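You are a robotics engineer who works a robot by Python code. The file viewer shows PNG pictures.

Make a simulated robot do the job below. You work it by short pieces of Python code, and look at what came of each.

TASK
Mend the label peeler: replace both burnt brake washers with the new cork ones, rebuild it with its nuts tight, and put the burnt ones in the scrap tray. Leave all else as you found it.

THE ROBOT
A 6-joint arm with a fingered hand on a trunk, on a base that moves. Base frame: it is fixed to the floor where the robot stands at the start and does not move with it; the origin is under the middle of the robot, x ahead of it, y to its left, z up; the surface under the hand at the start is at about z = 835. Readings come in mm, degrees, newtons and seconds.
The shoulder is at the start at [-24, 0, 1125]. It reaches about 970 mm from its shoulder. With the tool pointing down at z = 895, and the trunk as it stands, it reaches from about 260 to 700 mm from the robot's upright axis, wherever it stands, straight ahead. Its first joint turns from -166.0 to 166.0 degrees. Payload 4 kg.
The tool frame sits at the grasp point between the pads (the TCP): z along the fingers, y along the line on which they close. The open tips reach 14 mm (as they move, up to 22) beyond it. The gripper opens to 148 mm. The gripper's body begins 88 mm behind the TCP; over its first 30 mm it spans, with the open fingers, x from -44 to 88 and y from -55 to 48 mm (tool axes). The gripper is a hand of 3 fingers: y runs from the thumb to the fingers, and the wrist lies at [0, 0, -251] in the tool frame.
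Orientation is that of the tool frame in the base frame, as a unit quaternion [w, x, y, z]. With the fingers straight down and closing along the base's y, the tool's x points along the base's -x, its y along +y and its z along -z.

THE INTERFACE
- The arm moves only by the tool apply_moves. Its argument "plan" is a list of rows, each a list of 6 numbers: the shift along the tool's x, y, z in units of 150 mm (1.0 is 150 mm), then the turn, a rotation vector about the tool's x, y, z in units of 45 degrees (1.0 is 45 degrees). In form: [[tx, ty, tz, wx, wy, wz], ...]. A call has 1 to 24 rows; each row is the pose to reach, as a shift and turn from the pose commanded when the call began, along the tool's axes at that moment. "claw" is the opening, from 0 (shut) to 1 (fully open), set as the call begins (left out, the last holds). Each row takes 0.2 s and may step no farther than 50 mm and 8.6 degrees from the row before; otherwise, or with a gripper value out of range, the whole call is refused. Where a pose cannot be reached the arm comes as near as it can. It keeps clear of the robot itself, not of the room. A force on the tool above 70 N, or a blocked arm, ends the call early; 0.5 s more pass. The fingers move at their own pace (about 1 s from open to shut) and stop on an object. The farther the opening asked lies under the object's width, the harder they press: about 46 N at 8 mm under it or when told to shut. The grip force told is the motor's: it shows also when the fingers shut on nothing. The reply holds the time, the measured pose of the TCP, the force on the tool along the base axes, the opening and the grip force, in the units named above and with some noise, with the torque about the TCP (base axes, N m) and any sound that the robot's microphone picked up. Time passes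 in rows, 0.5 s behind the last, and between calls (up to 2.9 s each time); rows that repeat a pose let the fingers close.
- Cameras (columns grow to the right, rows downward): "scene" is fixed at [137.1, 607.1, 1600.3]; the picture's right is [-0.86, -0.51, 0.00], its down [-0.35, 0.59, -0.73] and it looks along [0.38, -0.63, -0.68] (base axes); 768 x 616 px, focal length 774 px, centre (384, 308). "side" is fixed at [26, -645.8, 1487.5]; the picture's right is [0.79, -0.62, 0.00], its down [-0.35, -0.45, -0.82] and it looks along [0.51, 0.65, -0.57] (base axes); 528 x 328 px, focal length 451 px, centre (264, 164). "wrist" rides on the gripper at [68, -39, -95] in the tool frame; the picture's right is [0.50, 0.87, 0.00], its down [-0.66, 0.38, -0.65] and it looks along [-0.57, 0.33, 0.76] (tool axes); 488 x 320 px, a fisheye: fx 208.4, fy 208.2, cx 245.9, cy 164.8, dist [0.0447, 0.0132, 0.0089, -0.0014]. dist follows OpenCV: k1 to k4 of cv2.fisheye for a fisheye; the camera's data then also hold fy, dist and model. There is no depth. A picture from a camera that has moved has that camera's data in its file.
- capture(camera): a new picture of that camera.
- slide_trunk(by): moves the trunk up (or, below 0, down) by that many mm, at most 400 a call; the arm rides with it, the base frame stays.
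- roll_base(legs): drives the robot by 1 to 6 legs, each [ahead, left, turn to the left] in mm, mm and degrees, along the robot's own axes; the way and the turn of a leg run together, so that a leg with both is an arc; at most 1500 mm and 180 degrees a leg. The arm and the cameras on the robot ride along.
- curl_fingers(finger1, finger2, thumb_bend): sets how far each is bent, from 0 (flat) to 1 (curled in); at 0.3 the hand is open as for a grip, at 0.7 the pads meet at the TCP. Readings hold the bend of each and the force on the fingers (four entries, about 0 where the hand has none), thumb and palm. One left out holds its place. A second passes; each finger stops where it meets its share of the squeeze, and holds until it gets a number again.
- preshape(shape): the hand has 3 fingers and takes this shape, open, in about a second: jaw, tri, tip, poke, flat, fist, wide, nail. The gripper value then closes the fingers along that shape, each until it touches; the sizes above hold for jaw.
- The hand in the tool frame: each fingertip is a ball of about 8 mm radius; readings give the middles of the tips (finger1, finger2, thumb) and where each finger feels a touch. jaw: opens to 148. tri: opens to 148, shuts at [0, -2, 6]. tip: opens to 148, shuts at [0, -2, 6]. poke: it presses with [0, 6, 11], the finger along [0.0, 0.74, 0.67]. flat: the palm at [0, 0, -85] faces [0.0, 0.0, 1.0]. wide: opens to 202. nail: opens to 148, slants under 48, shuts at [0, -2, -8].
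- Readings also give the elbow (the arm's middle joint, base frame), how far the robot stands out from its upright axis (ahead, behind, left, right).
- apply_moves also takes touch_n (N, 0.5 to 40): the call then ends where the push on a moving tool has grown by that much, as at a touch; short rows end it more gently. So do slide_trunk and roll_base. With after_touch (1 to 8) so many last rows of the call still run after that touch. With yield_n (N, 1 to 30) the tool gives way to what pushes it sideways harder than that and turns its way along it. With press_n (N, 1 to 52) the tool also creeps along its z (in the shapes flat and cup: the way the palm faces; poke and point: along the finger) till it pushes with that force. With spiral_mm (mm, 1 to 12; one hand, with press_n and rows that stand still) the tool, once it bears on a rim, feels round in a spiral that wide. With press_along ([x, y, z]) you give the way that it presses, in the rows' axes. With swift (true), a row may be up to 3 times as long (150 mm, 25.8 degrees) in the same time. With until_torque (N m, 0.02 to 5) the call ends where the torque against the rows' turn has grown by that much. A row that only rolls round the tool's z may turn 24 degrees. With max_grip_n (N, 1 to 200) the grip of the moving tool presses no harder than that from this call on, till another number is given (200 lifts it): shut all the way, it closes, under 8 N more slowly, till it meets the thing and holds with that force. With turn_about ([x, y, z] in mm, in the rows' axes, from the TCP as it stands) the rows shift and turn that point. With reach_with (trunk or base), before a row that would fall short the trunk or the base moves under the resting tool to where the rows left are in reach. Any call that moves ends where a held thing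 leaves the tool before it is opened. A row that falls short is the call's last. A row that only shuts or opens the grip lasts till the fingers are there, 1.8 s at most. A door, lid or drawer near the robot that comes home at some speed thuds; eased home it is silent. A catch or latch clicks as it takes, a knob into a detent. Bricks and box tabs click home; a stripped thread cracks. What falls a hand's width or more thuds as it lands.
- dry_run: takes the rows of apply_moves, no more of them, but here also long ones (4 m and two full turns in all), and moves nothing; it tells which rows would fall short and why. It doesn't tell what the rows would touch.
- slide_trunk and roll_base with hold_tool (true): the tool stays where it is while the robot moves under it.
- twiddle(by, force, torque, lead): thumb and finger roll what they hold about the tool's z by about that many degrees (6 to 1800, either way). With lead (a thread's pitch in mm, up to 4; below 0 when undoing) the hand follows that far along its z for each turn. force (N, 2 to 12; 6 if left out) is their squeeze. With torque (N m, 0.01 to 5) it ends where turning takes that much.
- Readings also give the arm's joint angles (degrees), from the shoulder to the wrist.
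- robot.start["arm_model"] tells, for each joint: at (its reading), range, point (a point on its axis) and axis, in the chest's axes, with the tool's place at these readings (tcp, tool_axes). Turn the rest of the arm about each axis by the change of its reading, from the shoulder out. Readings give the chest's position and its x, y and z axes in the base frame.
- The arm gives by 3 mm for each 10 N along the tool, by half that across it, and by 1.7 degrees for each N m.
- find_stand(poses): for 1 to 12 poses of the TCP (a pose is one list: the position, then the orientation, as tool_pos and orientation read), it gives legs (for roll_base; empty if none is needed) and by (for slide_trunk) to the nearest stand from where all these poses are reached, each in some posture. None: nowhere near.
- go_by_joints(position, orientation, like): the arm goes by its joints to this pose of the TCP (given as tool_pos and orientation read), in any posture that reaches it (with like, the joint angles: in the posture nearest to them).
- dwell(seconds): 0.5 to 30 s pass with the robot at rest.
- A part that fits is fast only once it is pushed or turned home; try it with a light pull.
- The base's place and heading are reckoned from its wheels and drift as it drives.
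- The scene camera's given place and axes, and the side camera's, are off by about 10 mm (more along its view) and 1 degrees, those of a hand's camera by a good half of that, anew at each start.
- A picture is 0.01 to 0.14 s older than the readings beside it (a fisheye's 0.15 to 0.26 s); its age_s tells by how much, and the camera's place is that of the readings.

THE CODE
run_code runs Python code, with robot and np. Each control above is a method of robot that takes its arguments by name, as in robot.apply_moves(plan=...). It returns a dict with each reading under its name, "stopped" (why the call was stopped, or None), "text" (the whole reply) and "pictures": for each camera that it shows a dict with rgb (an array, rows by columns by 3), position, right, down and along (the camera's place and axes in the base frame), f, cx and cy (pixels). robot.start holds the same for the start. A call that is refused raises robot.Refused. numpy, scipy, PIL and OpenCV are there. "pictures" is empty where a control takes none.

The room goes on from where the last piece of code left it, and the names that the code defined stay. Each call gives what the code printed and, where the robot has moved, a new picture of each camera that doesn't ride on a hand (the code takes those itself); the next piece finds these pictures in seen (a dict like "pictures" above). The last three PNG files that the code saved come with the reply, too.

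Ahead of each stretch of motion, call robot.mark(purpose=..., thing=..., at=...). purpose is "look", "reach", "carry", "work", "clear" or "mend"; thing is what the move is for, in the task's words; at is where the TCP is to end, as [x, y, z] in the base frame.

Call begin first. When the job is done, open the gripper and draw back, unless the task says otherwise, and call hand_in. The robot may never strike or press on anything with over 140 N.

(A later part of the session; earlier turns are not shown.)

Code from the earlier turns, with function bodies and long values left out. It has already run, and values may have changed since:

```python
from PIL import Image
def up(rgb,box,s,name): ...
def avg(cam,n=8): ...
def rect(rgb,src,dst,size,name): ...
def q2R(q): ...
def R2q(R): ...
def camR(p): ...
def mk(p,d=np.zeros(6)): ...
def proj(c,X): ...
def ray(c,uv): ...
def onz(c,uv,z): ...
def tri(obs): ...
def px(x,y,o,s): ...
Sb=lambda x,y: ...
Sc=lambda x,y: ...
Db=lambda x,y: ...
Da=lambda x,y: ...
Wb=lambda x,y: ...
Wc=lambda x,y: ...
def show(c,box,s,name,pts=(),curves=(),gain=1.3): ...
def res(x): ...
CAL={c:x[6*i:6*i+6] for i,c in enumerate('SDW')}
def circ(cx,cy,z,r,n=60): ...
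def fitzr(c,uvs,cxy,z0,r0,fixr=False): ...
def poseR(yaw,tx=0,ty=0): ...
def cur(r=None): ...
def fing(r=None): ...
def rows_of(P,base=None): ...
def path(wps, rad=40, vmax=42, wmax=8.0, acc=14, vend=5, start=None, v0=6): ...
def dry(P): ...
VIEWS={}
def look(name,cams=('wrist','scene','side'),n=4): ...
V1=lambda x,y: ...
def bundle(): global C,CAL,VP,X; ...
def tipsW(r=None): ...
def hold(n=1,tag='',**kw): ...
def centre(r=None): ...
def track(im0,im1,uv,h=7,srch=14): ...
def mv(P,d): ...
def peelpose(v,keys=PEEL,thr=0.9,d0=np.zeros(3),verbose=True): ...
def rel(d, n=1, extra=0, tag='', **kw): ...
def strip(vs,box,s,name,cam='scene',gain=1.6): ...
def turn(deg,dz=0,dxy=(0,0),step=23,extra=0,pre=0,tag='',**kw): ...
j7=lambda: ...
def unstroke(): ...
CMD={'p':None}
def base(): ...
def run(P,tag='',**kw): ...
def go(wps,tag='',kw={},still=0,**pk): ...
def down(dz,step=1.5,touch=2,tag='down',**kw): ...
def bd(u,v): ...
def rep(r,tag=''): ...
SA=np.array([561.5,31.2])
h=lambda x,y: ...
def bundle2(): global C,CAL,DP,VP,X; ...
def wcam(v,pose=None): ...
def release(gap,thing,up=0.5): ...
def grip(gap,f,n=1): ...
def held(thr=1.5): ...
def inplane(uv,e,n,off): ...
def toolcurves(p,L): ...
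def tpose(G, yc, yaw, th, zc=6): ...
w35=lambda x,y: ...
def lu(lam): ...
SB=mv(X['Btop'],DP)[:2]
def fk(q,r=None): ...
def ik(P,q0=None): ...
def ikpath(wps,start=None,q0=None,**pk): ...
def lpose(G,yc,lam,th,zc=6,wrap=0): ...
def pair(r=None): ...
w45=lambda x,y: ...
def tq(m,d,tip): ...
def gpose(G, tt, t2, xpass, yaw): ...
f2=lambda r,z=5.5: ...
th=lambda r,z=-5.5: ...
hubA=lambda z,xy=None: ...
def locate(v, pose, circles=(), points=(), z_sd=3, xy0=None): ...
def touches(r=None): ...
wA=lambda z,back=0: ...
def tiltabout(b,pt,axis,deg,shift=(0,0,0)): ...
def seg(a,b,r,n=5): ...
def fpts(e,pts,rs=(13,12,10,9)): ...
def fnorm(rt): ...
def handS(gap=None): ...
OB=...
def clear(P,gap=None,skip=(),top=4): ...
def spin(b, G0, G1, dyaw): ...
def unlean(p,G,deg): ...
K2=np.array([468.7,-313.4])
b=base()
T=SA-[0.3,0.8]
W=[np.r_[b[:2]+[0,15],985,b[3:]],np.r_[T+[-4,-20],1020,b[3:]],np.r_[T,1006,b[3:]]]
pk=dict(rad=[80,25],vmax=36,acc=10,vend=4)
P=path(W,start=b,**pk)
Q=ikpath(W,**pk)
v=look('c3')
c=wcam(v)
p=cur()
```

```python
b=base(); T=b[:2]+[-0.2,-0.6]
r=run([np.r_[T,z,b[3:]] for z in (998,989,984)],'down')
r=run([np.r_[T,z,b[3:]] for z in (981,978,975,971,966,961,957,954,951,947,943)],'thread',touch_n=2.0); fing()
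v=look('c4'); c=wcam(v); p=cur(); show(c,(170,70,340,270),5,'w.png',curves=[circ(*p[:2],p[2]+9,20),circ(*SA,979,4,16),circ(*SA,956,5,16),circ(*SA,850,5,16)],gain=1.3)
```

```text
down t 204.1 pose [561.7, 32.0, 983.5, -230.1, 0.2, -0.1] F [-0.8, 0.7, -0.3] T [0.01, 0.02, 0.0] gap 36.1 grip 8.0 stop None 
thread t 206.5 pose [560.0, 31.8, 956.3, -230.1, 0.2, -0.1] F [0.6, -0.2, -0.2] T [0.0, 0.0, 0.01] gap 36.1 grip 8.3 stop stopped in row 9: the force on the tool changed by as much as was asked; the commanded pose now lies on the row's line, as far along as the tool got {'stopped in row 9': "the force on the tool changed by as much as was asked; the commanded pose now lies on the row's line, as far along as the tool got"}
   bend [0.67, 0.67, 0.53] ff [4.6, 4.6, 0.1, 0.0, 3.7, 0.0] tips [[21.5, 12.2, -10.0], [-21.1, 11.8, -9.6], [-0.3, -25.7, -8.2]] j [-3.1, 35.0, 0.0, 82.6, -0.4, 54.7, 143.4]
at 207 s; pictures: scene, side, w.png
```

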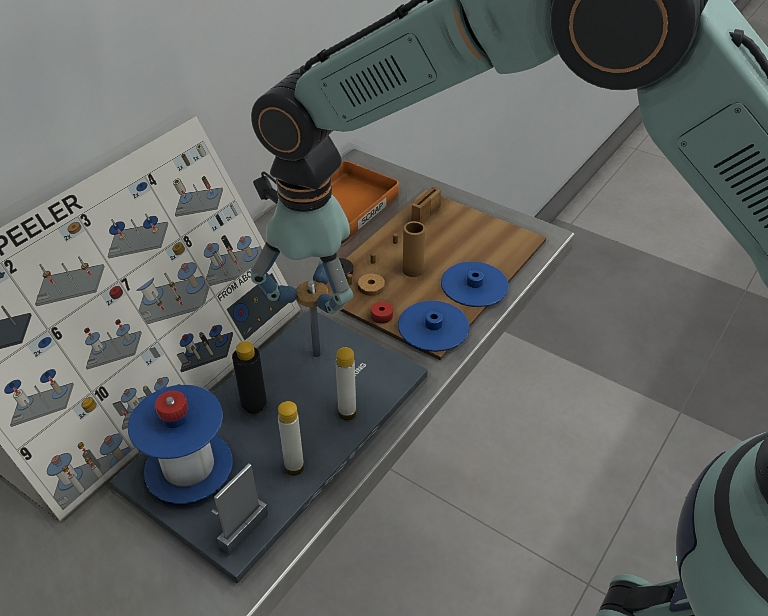

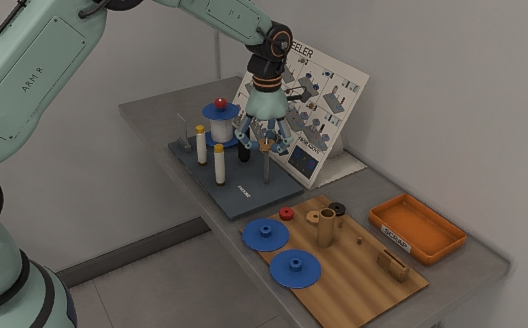

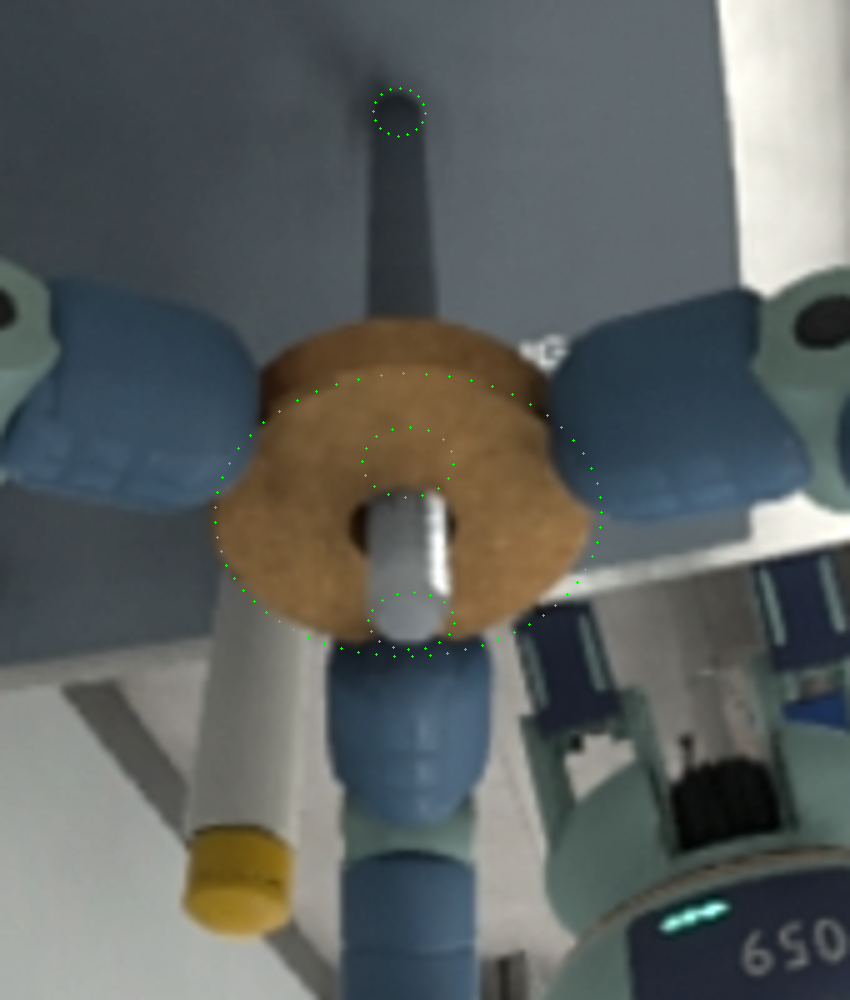

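```python
b=base(); s=np.array([0.2,-0.7,0,0,0,0])
r=run([b+s+[0,0,z,0,0,0] for z in (0.3,-1,-2.5,-4.5,-7,-11)],'thread',touch_n=2.5); fing()
v=look('c5'); c=wcam(v); p=cur(); show(c,(170,70,340,270),5,'w.png',curves=[circ(*p[:2],p[2]+9,20),circ(*SA,979,4,16),circ(*SA,850,5,16)],gain=1.3)
```

```text
thread t 208.1 pose [560.5, 29.3, 944.5, -230.1, 0.2, -0.1] F [1.5, -0.3, 0.6] T [-0.02, -0.01, 0.05] gap 35.9 grip 5.7 stop None 
   bend [0.67, 0.66, 0.53] ff [3.0, 3.0, 0.1, 0.0, 2.4, 0.0] tips [[21.5, 12.2, -10.0], [-21.1, 11.8, -9.6], [0.5, -27.8, -7.9]] j [-2.9, 36.0, 0.0, 83.0, -0.3, 53.4, 143.2]
at 208 s; pictures: scene, side, w.png
```

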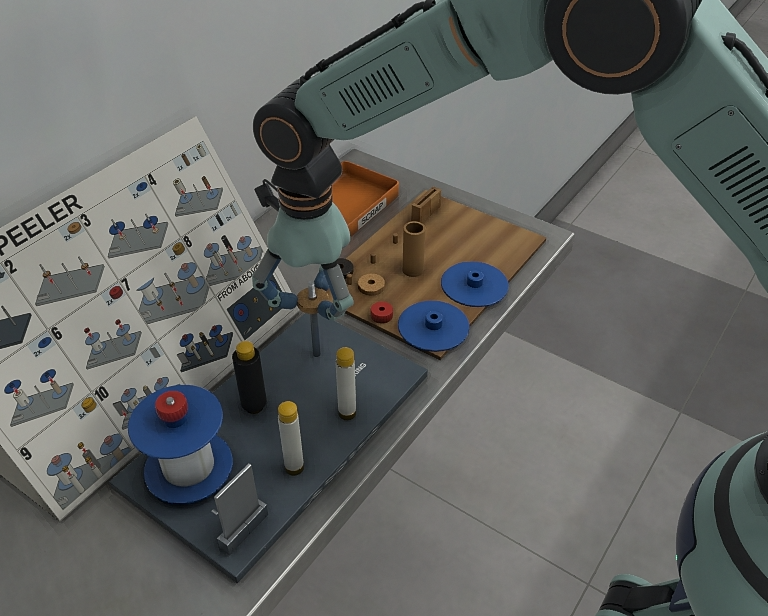

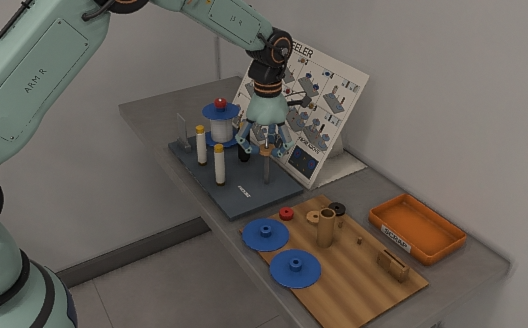

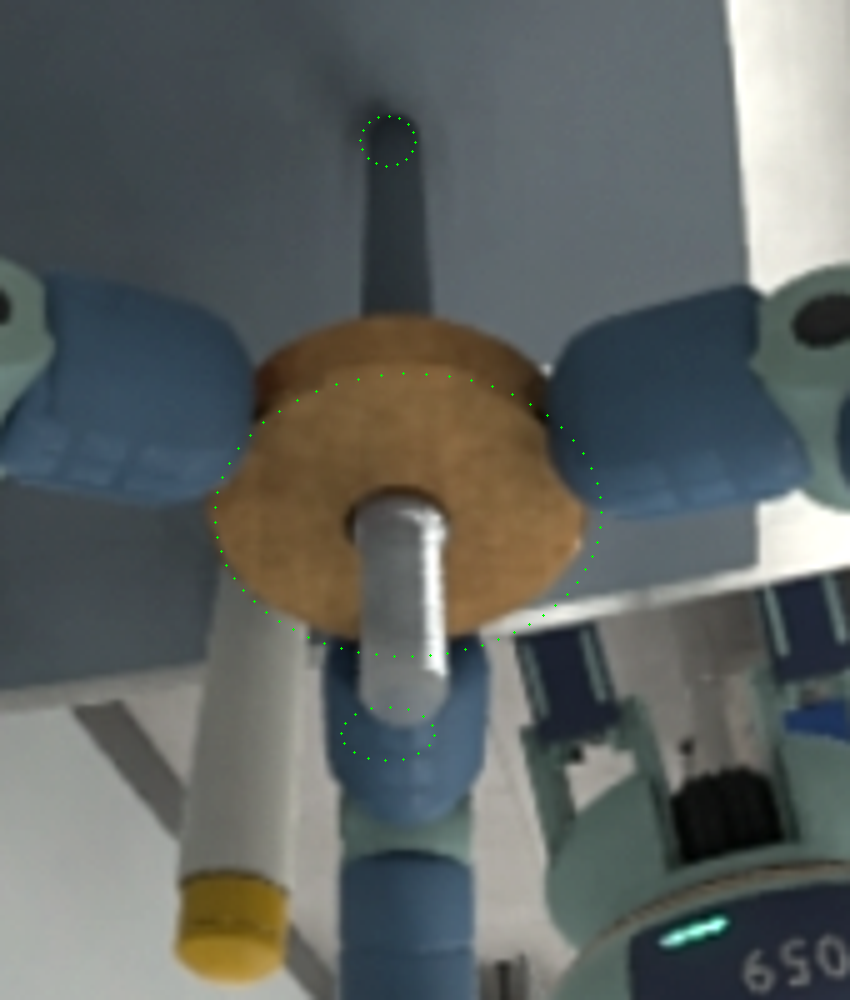

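```python
b=base(); b[0]+=0.4
r=run([np.r_[b[:2],z,b[3:]] for z in (939,930,919,909,903)],'down')
r=run([np.r_[b[:2],z,b[3:]] for z in (899.5,897)],'down',touch_n=4); fing(); SA_c=cur()[:2]
r=release(45,'new cork washer'); fing()
v=look('c6'); c=wcam(v); show(c,(150,60,360,300),4,'w.png',curves=[circ(*SA,859,20),circ(*SA,850,20),circ(*SA,977,4,16)],gain=1.3)
```

```text
down t 209.5 pose [562.9, 30.0, 903.0, -230.1, 0.2, -0.1] F [0.9, 0.1, 0.2] T [-0.02, -0.01, -0.02] gap 35.9 grip 6.5 stop None 
down t 210.4 pose [562.6, 30.2, 896.2, -230.1, 0.2, -0.1] F [-0.7, 0.0, 0.6] T [0.02, 0.01, -0.03] gap 35.9 grip 7.8 stop None 
   bend [0.67, 0.67, 0.53] ff [3.6, 4.2, 0.1, 0.1, 3.3, 0.0] tips [[21.5, 12.2, -10.0], [-21.1, 11.8, -9.6], [0.2, -26.5, -8.2]] j [-2.9, 40.3, 0.0, 83.7, -0.4, 48.3, 143.2]
open t 211.5 pose [560.5, 28.6, 897.2, -230.1, 0.2, -0.1] F [1.0, -0.4, 0.7] T [0.0, -0.01, 0.05] gap 46.5 grip 0.0 stop None 
   bend [0.63, 0.62, 0.5] ff [0.0, 0.0, 0.0, 0.0, 0.1, 0.0] tips [[25.2, 14.6, -9.2], [-25.6, 14.5, -8.7], [-0.5, -30.6, -7.0]] j [-2.9, 40.2, 0.0, 83.9, -0.4, 48.3, 143.2]
at 212 s; pictures: scene, side, w.png
```

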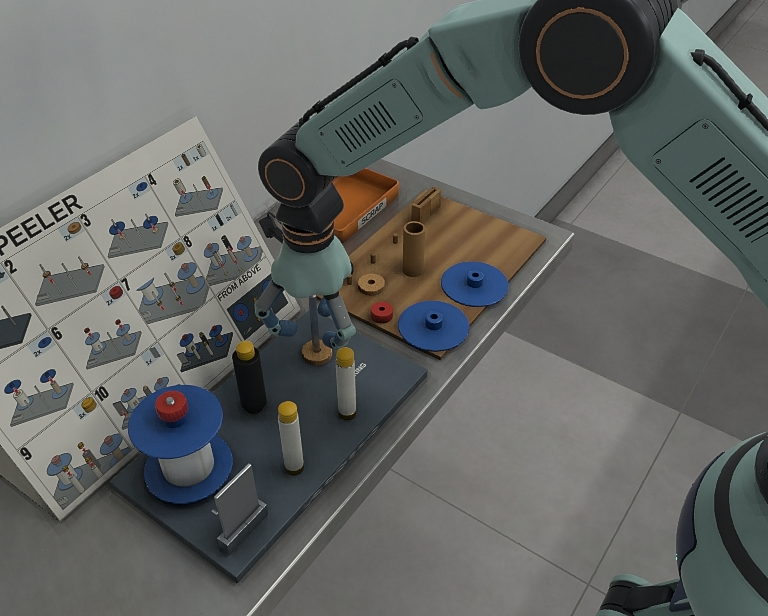

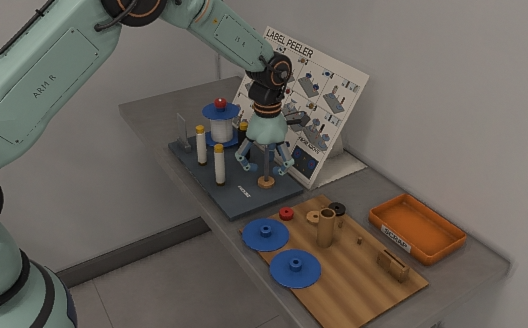

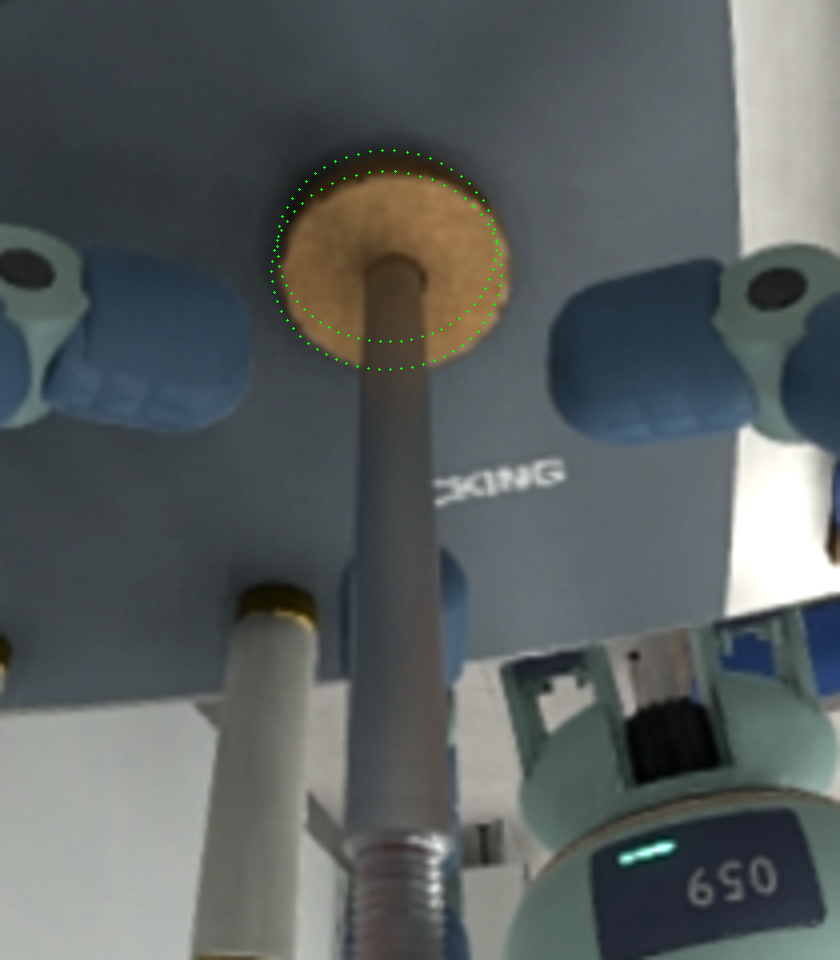

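```python
b=base(); robot.mark(purpose='reach',thing='red nut',at=[*[float(x) for x in SB],957.0])
W=[np.r_[SA,1020,b[3:]],np.r_[SB+[-2,-15],1015,-232,0,0],np.r_[SB,994,-232,0,0]]; pk=dict(rad=[32,25],vmax=40,acc=12,vend=4)
P=path(W,start=b,**pk); print(len(P),clear(P,gap=45,top=4)); Q=ikpath(W,**pk); print(Q[:,-1].max(),Q.min(0).round(),Q.max(0).round())
r=go(W,'reach',kw=dict(claw=42/148),**pk); fing()
v=look('n0'); c=wcam(v,base()); show(c,(170,70,340,240),6,'w.png',curves=[circ(*SB,974,16),circ(*SB,977,4,16),circ(*SB,946,50,90)],gain=1.2)
```

```text
13 [('nutB', (8.1, 29)), ('spA', (15.8, 44)), ('r1', (28.2, 19)), ('reelB', (29.0, 14))]
1.1232259566895664e-10 [-24.  32.   0.  55.  -3.  49. 143.   0.] [ -3.  47.   0.  84.  -0.  72. 167.   0.]
reach n=13 t 214.5 pose [588.0, 258.4, 992.5, -232.0, -0.2, 0.5] F [0.3, 0.4, 0.1] T [0.01, 0.01, -0.01] gap 41.9 grip 0.0 stop None 
   bend [0.63, 0.63, 0.52] ff [0.0, 0.0, 0.0, 0.0, 0.0, 0.1] tips [[25.2, 14.6, -9.2], [-24.8, 13.8, -8.1], [0.3, -29.3, -9.3]] j [-23.6, 47.0, 0.0, 54.3, -3.2, 72.2, 166.4]
at 215 s; pictures: scene, side, w.png
```

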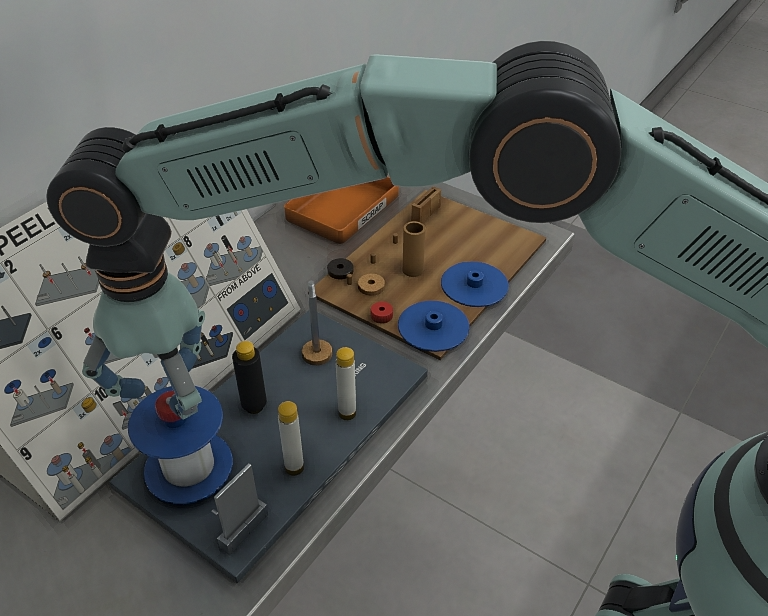

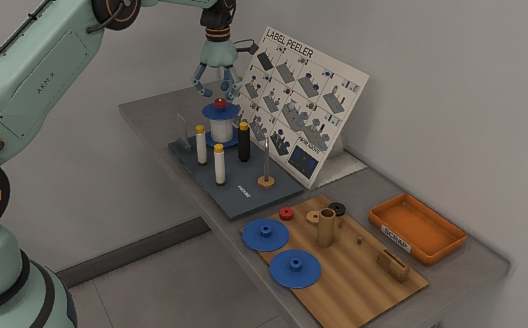

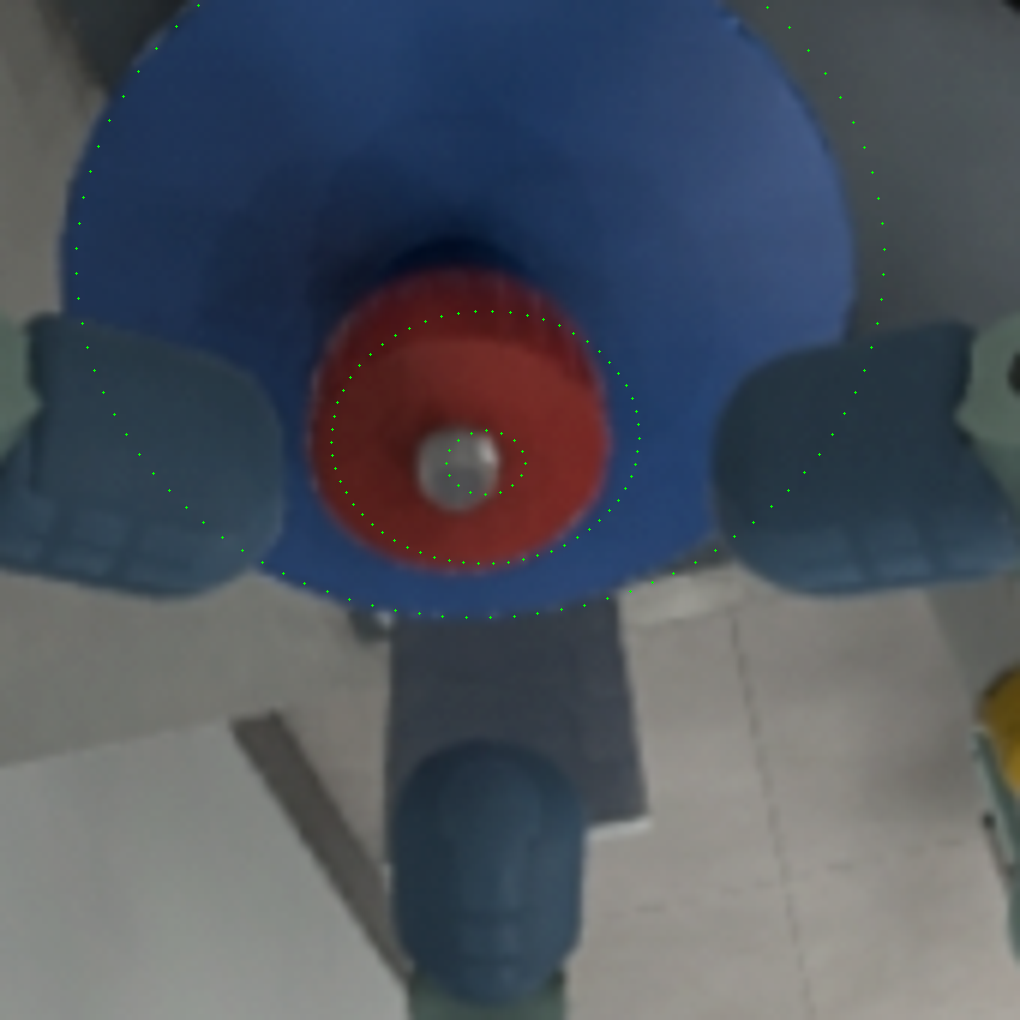

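```python
def U(pts,box,s): return [np.array(p,float)/s+box[:2] for p in pts]
bx=(170,70); pb=base(); pb[3:]=cur()[3:]
d,e=locate(VIEWS['n0'],pb,circles=[((*SB,974,15.7),U([(309,452),(610,445),(460,574),(460,337)],bx,6)),((*SB,946,50),U([(61,250),(855,265),(460,615),(110,90),(780,75)],bx,6))],points=[((*SB,977.5),U([(458,479)],bx,6)[0])])
print(d,e,pb)
```

```text
[-1.5  3.6 -1.2] 1.3 [ 585.11140417  259.24330548  994.         -231.95142932   -0.15847204
    0.4596033 ]
at 215 s; pictures: none, as the robot has not moved
```

```python
SB=SB+[-1.3,3.4]; b=base()
r=run([np.r_[SB+[0.4,-1.0],988,b[3:]],np.r_[SB,978,b[3:]],np.r_[SB,967,b[3:]],np.r_[SB,959.5,b[3:]],np.r_[SB,956.5,b[3:]]],'down')
v=look('n1'); c=wcam(v,base()); show(c,(170,90,340,260),6,'w0.png',curves=[circ(*SB,973,16),circ(*SB,976.5,4,16)],gain=1.4)
r=grip(21,10); touches()
v=look('n2'); c=wcam(v,base()); show(c,(170,90,340,260),6,'w.png',curves=[circ(*SB,973,16),circ(*SB,976.5,4,16)],gain=1.4)
```

```text
down t 215.8 pose [584.2, 262.5, 954.2, -232.0, -0.2, 0.5] F [-0.2, 0.0, -0.8] T [0.01, 0.03, 0.01] gap 41.9 grip 0.1 stop None 
grip t 217.3 pose [585.7, 260.1, 957.1, -232.1, -0.1, 0.3] F [0.2, -2.9, 5.7] T [-0.01, -0.03, 0.02] gap 25.2 grip 10.3 stop None {'mean force': [-0.16, -1.75, 3.57]}
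   bend [0.71, 0.72, 0.56] ff [6.2, 5.3, 0.0, 0.0, 1.4, 0.0] tips [[16.1, 8.8, -9.7], [-14.3, 7.8, -10.4], [1.0, -18.3, -11.0]] j [-23.8, 48.7, 0.0, 57.0, -3.3, 67.7, 166.8]
   centre [587.01 259.58 967.46  17.65]
    f1 touch world [588.6 244.4 967.4] rel tip [-0.1  2.4  0.6]
    f2 touch world [573.8 263.9 966.4] rel tip [ 3.  -2.7 -1.2]
    th touch world [597.7 270.2 967.5] rel tip [-3.1 -0.4 -0.5]
at 217 s; pictures: scene, side, w0.png, w.png
```

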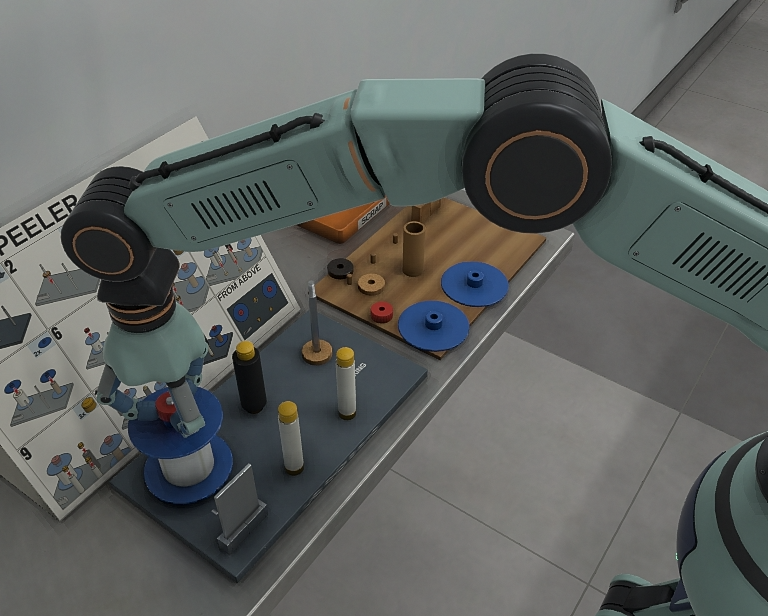

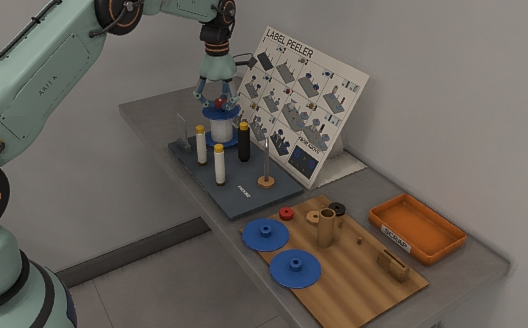

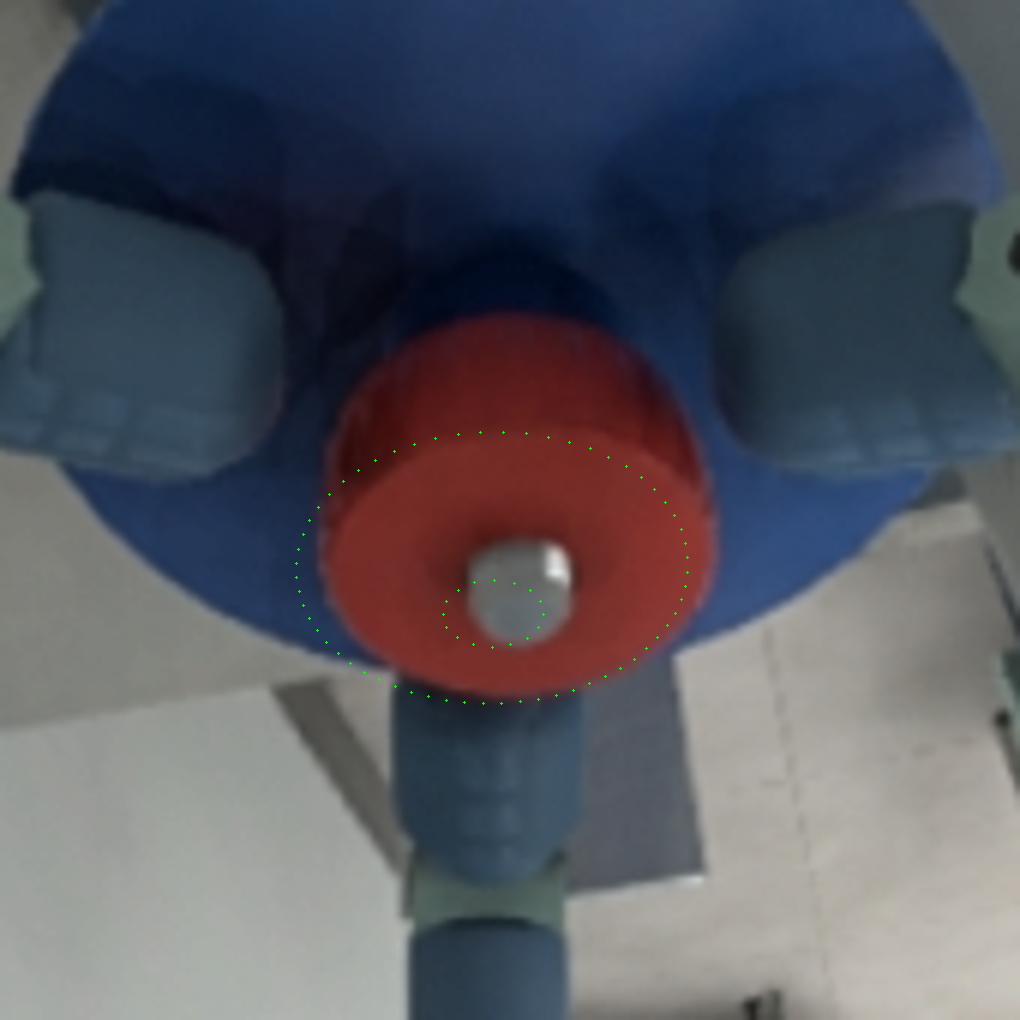

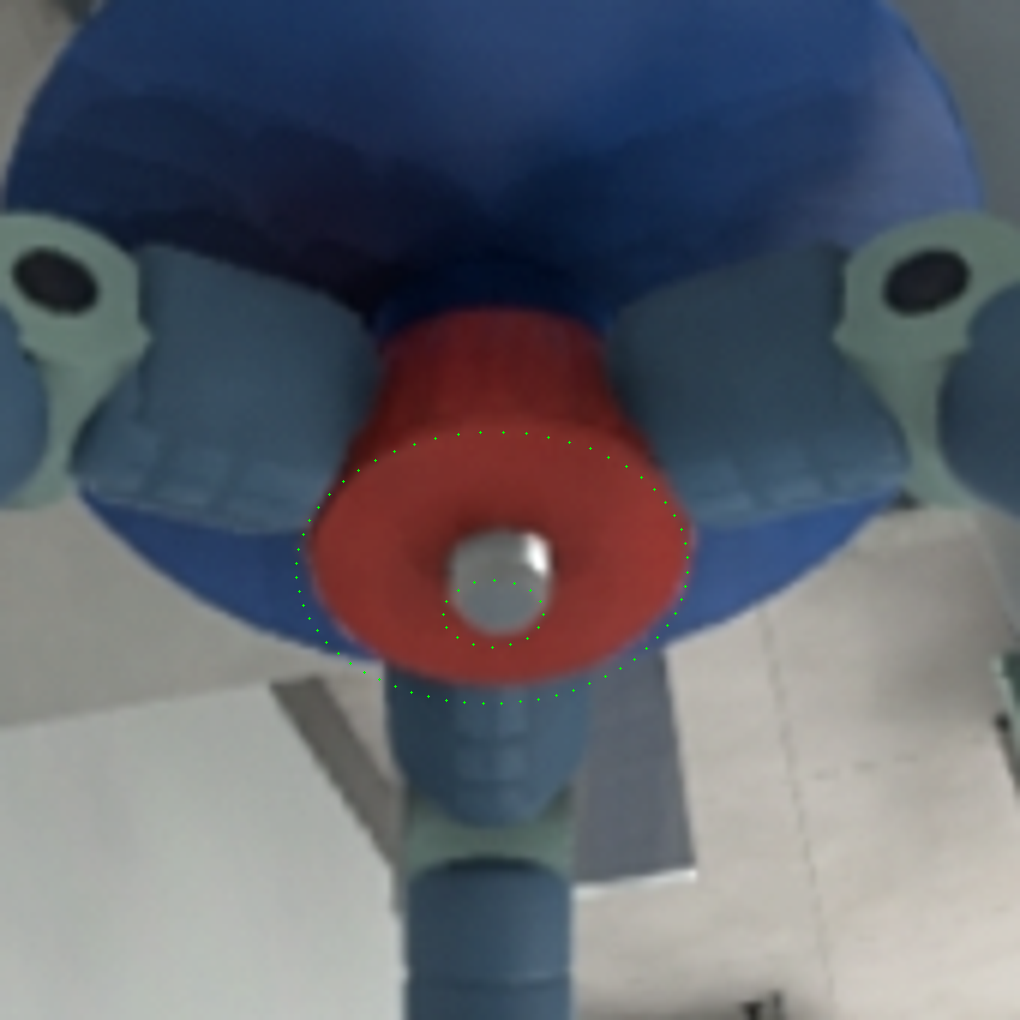

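```python
SB=SB+[-0.3,-1.8]; b=base()
robot.mark(purpose='work',thing='red nut',at=[*[float(x) for x in SB],962.0])
r=run([np.r_[SB,b[2]+0.8,b[3:]]],'centre',max_grip_n=14); fing(); z0=r['tool_pos'][2]
r=turn(332,press_n=2,press_along=[0,0,-1],until_torque=0.6) if False else turn(332,press_n=2,press_along=[0,0,-1]); CMD['p']=None; fing(); print(centre())
v=look('n3'); c=wcam(v); show(c,(170,90,340,260),6,'w.png',curves=[circ(*SB,973,16),circ(*SB,976.5,4,16)],gain=1.4); print(peelpose(v))
```

```text
centre t 218.0 pose [584.5, 260.0, 957.5, -232.0, -0.1, 0.2] F [-0.4, -0.5, 6.0] T [-0.02, -0.02, 0.05] gap 22.9 grip 9.9 stop None 
   bend [0.71, 0.72, 0.57] ff [8.2, 8.4, 0.2, 0.0, 6.2, 0.0] tips [[14.7, 7.9, -10.3], [-13.8, 7.7, -9.8], [0.1, -18.9, -10.2]] j [-23.6, 48.5, 0.0, 57.3, -3.2, 67.6, 166.6]
 t 221.7 pose [584.7, 259.0, 960.4, 100.3, -0.3, 0.2] F [0.3, -1.1, -3.0] T [0.0, 0.03, -0.05] gap 21.4 grip 1.8 stop None 
   bend [0.7, 0.7, 0.56] ff [2.0, 2.1, 0.0, 0.1, 2.8, 0.0] tips [[15.0, 9.9, -8.1], [-16.0, 7.7, -7.9], [-1.0, -19.8, -8.1]] j [-23.7, 48.1, 0.0, 57.3, -3.4, 67.8, -165.4]
[586.04 259.06 968.43  18.54]
peeler shift [-1.54 -7.31 -0.92] [('S', 'cap1', [-0.2, 0.1]), ('S', 'cap2', [0.1, 0.1]), ('S', 'cap3', [0.0, -0.0]), ('S', 'pl_nr', [-0.1, -0.2]), ('S', 'pl_nl', [-0.0, -0.1]), ('D', 'cap1', [-0.1, 0.2]), ('D', 'cap2', [0.2, 0.0]), ('D', 'pl_nr', [0.1, -0.0]), ('D', 'pl_nl', [-0.1, -0.0]), ('D', 'pl_fr', [-0.4, 0.4])]
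[-1.54473305 -7.31421927 -0.91594705]
at 222 s; pictures: scene, side, w.png
```

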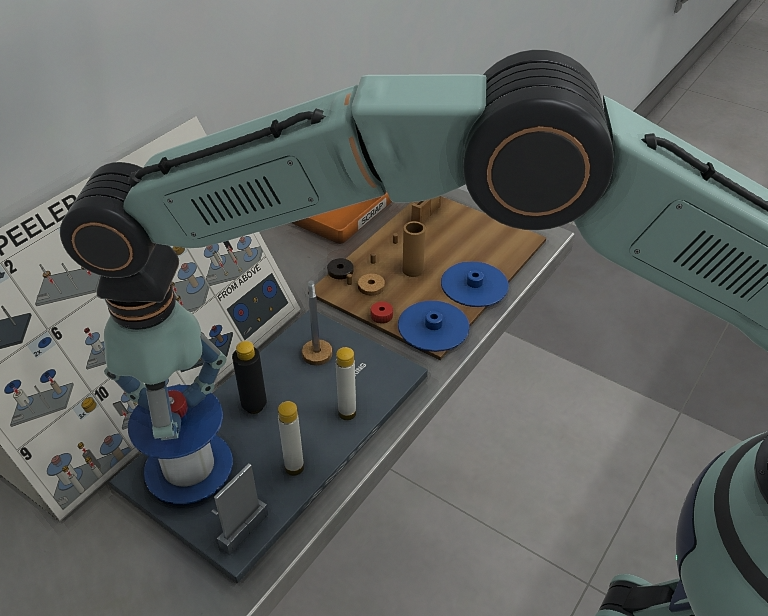

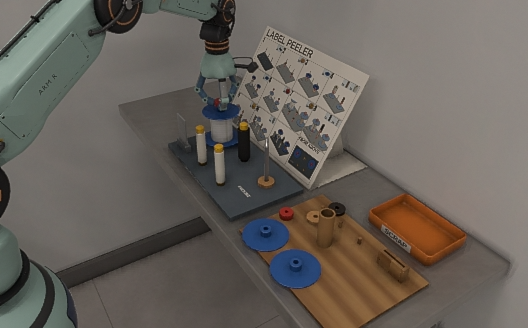

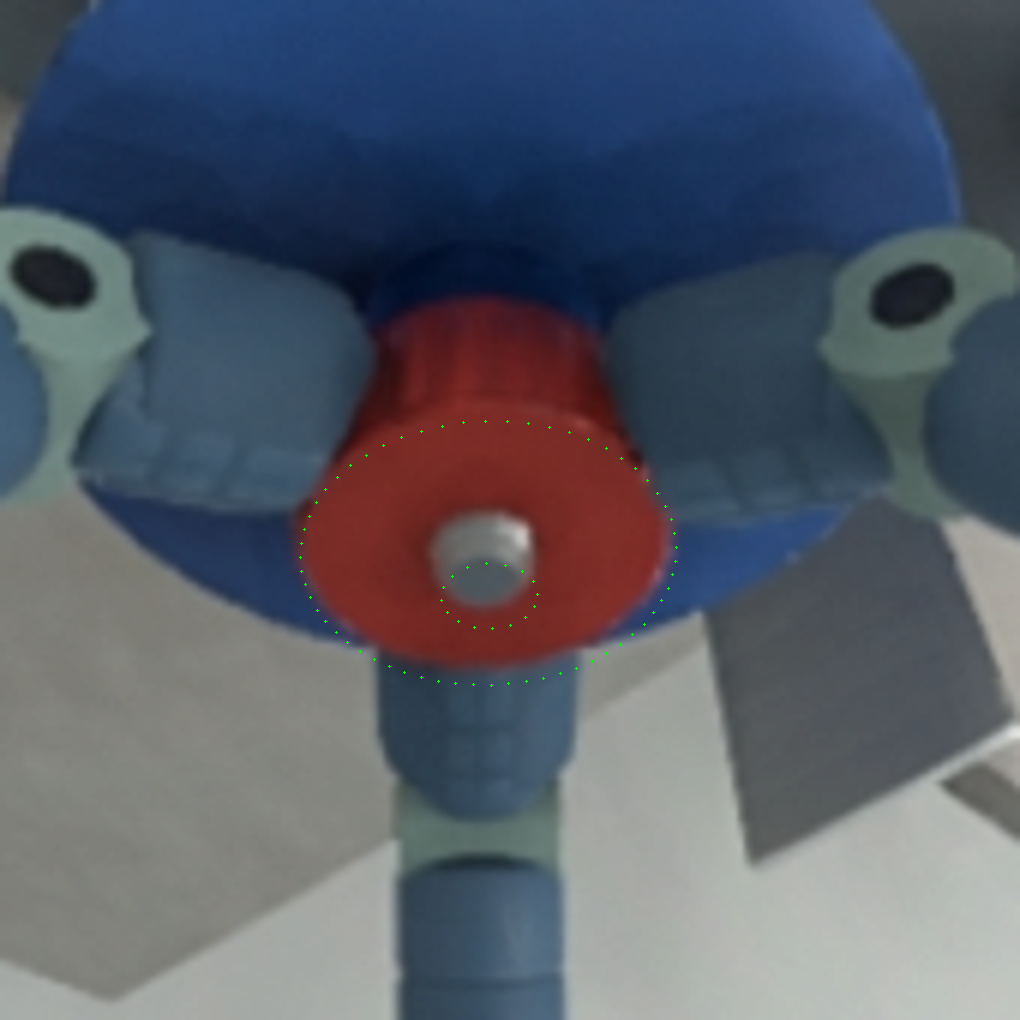

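```python
def cmpw(keys,box=(225,130,280,210),s=10,gain=2.0,name='w.png'):
    ims=[Image.fromarray(np.clip(VIEWS[k]['wrist']['rgb']*gain,0,255).astype(np.uint8)).crop(box) for k in keys]
    w,h=ims[0].size; o=Image.new('RGB',(w*s*len(ims),h*s))
    for i,im in enumerate(ims): o.paste(im.resize((w*s,h*s),Image.BICUBIC),(i*w*s,0))
    o.save(name)
cmpw(['n2','n3'])
for k in ('n2','n3'):
    a=VIEWS[k]['wrist']['rgb'].astype(float); u=253 if k=='n2' else 250
    col=a[130:210,u-2:u+3].mean(1); print(k,[(130+i,int(c[0]),int(c[2])) for i,c in enumerate(col) if 40<i<72])
```

```text
n2 [(171, 86, 28), (172, 85, 27), (173, 83, 27), (174, 81, 26), (175, 77, 25), (176, 71, 25), (177, 64, 29), (178, 63, 42), (179, 66, 59), (180, 66, 66), (181, 70, 72), (182, 74, 75), (183, 74, 74), (184, 72, 72), (185, 73, 73), (186, 73, 75), (187, 73, 78), (188, 72, 80), (189, 71, 80), (190, 71, 81), (191, 71, 80), (192, 70, 80), (193, 73, 79), (194, 80, 74), (195, 84, 60), (196, 84, 40), (197, 90, 33), (198, 93, 32), (199, 94, 32), (200, 94, 33), (201, 93, 34)]
n3 [(171, 82, 25), (172, 81, 25), (173, 77, 24), (174, 71, 28), (175, 74, 46), (176, 78, 67), (177, 79, 77), (178, 81, 82), (179, 79, 80), (180, 80, 80), (181, 80, 81), (182, 74, 77), (183, 61, 68), (184, 55, 65), (185, 55, 66), (186, 55, 66), (187, 54, 66), (188, 55, 65), (189, 59, 63), (190, 68, 57), (191, 72, 39), (192, 78, 29), (193, 81, 25), (194, 82, 25), (195, 82, 25), (196, 82, 25), (197, 82, 25), (198, 80, 25), (199, 75, 28), (200, 68, 37), (201, 57, 50)]
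at 222 s; pictures: w.png
```

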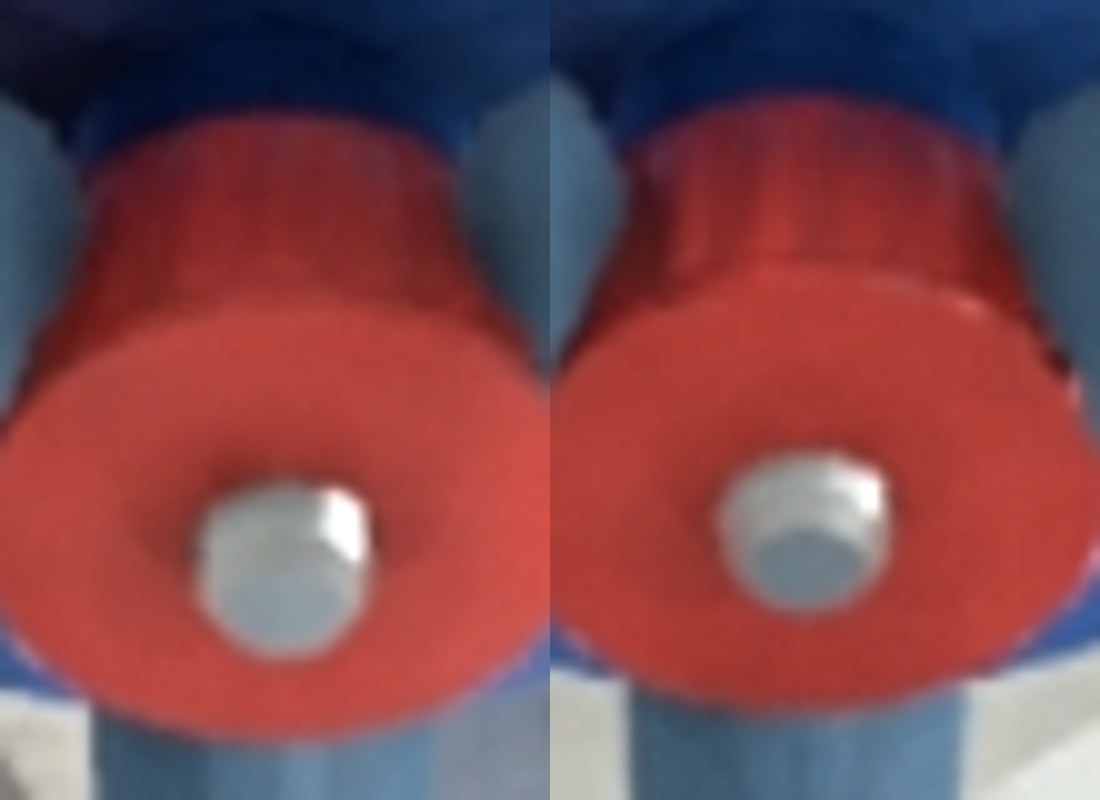

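```python
def unstroke2(z):
    p=cur(); turn(j7()-166,dz=z-p[2],dxy=np.clip((SBr-p[:2])*0.5,-1,1),claw=36/148,pre=1)
    r=hold(1,claw=15/148,max_grip_n=10); z0=r['tool_pos'][2]; fing()
    r=turn(332,press_n=1.5,press_along=[0,0,-1]); fing(); CMD['p']=None; print('   centre',centre(),'rise',round(r['tool_pos'][2]-z0,1))
    return r,r['tool_pos'][2]-z0
SBr=np.array([584.7,259.8])
for k in (1,2):
    r,dz=unstroke2(957.0+1.15*k)
    if dz>5 or r['stopped']: break
v=look('n4'); cmpw(['n3','n4'])
```

```text
t 226.3 pose [584.9, 259.4, 959.1, -231.7, -0.2, 0.1] F [0.2, -0.5, -0.2] T [-0.01, 0.02, 0.02] gap 35.2 grip 0.1 stop None 
 t 227.0 pose [584.3, 258.5, 958.8, -231.3, -0.3, 0.3] F [-0.5, -0.1, 0.3] T [-0.01, 0.01, -0.04] gap 29.3 grip 10.1 stop None {'mean force': [0.16, 0.31, 0.08]}
   bend [0.69, 0.69, 0.56] ff [6.1, 5.7, 0.1, 0.0, 6.4, 0.0] tips [[18.1, 9.8, -10.7], [-18.8, 10.5, -9.7], [0.0, -22.0, -8.6]] j [-23.7, 48.3, 0.0, 57.4, -3.5, 67.6, 166.2]
 t 230.7 pose [585.1, 260.2, 960.8, 100.6, -0.2, 0.1] F [0.3, 0.2, -1.8] T [0.02, -0.03, -0.02] gap 27.7 grip 9.9 stop None 
   bend [0.69, 0.69, 0.55] ff [6.5, 6.3, 0.0, 0.1, 6.8, 0.0] tips [[17.5, 10.3, -8.8], [-16.6, 9.9, -8.8], [0.0, -22.0, -8.6]] j [-23.7, 48.2, 0.0, 57.3, -3.5, 67.8, -165.8]
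   centre [586.63 259.91 969.53  20.58] rise 2.0
 t 235.1 pose [584.7, 260.1, 960.8, -231.3, -0.3, -0.0] F [0.3, -0.8, -0.5] T [-0.01, 0.01, 0.01] gap 34.6 grip 0.2 stop None 
 t 236.0 pose [584.9, 259.4, 961.1, -231.2, -0.3, -0.0] F [0.1, -2.3, -0.8] T [0.0, -0.02, -0.03] gap 26.0 grip 7.4 stop None {'mean force': [0.49, -0.86, 0.44]}
   bend [0.69, 0.69, 0.55] ff [7.0, 4.2, 0.0, 0.1, 3.9, 0.0] tips [[17.2, 10.4, -7.4], [-17.5, 10.5, -8.9], [0.1, -22.5, -7.4]] j [-23.7, 48.0, 0.0, 57.6, -3.5, 67.6, 166.1]
 t 239.7 pose [585.0, 259.6, 962.0, 101.0, -0.5, -0.0] F [-1.9, -1.7, -1.6] T [0.0, -0.03, -0.01] gap 25.1 grip 9.9 stop None 
   bend [0.69, 0.69, 0.55] ff [10.6, 7.3, 0.1, 0.0, 8.0, 0.0] tips [[16.9, 9.1, -6.7], [-17.1, 10.3, -8.8], [-0.1, -22.3, -8.2]] j [-23.8, 47.8, 0.0, 57.8, -3.8, 67.5, -165.8]
   centre [586.64 260.5  969.9   20.53] rise 0.9
at 240 s; pictures: scene, side, w.png
```

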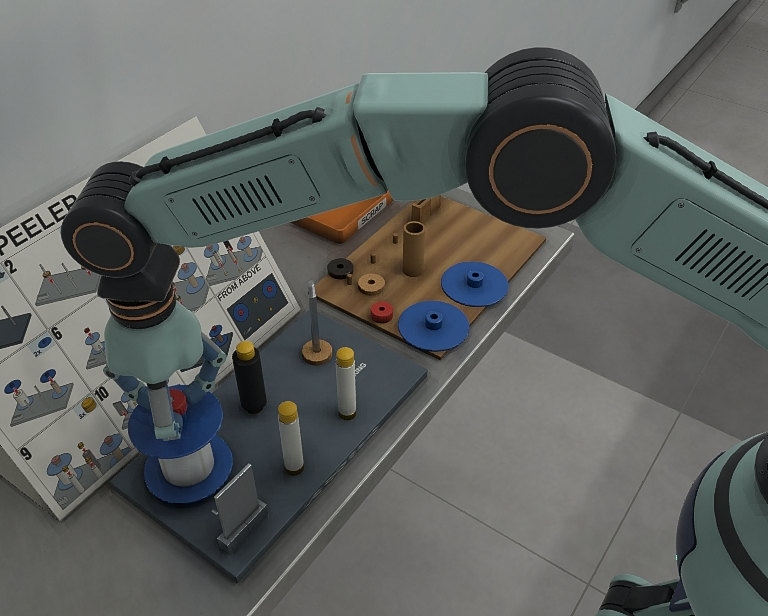

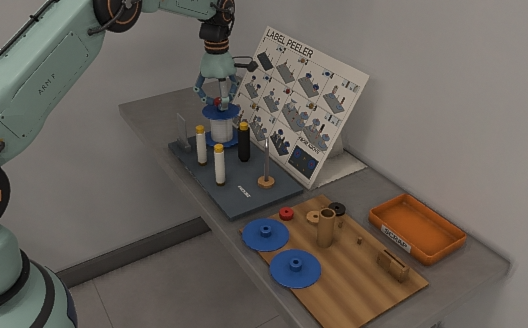

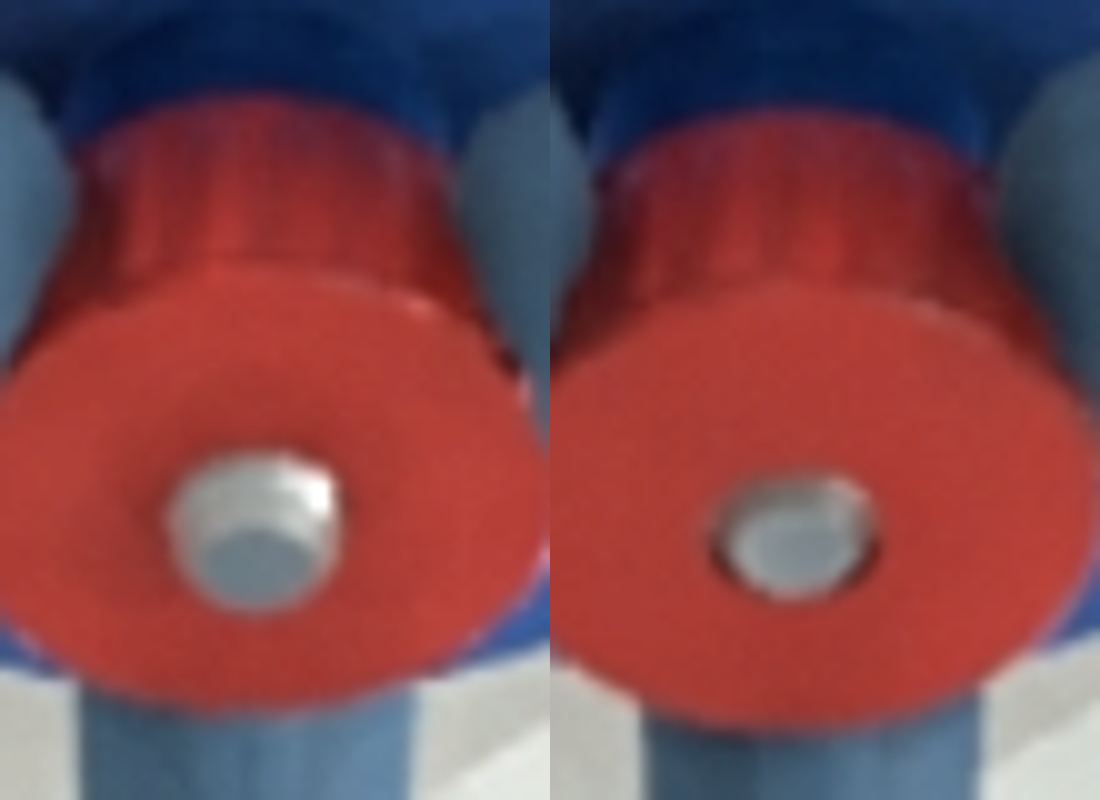

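```python
r,dz=unstroke2(960.5)
v=look('n5'); cmpw(['n4','n5'])
cs=mk(v['scene'],CAL['S']); cd=mk(v['side'],CAL['D'])
print(onz(cs,np.array([[573,233],[247,615],[353,149]]),835).round(), onz(cd,np.array([[119,105],[240,77],[180,190],[510,264]]),835).round())
```

```text
t 244.1 pose [585.1, 259.3, 962.0, -230.9, -0.1, 0.3] F [1.1, 0.2, 0.3] T [-0.02, -0.04, -0.01] gap 36.0 grip 0.0 stop None 
 t 245.2 pose [585.2, 258.8, 961.7, -230.7, -0.2, 0.2] F [0.3, -0.1, 0.1] T [0.01, 0.02, -0.02] gap 27.0 grip 7.4 stop None {'mean force': [0.37, -0.54, 0.15]}
   bend [0.68, 0.7, 0.56] ff [7.2, 6.2, 0.0, 0.0, 5.9, 0.1] tips [[18.7, 11.0, -7.8], [-16.8, 10.1, -9.1], [-0.6, -21.3, -8.8]] j [-23.8, 48.3, 0.0, 57.1, -3.4, 68.0, 165.6]
 t 248.9 pose [584.1, 261.1, 963.5, 101.0, -0.4, 0.0] F [-1.6, -1.1, -1.0] T [0.02, -0.04, -0.04] gap 26.2 grip 7.1 stop None 
   bend [0.68, 0.7, 0.55] ff [6.6, 5.7, 0.0, 0.1, 6.2, 0.1] tips [[19.3, 7.9, -8.0], [-16.8, 10.1, -9.1], [-0.2, -22.5, -7.5]] j [-23.9, 48.0, 0.0, 57.3, -3.7, 68.0, -166.0]
   centre [585.75 260.86 971.7   20.95] rise 1.8
[[ 362. -413.  835.]
 [ 430.  359.  835.]
 [ 804. -453.  835.]] [[ 454.  668.  835.]
 [ 896.  615.  835.]
 [ 391.  151.  835.]
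 [ 797. -460.  835.]]
at 249 s; pictures: scene, side, w.png
```

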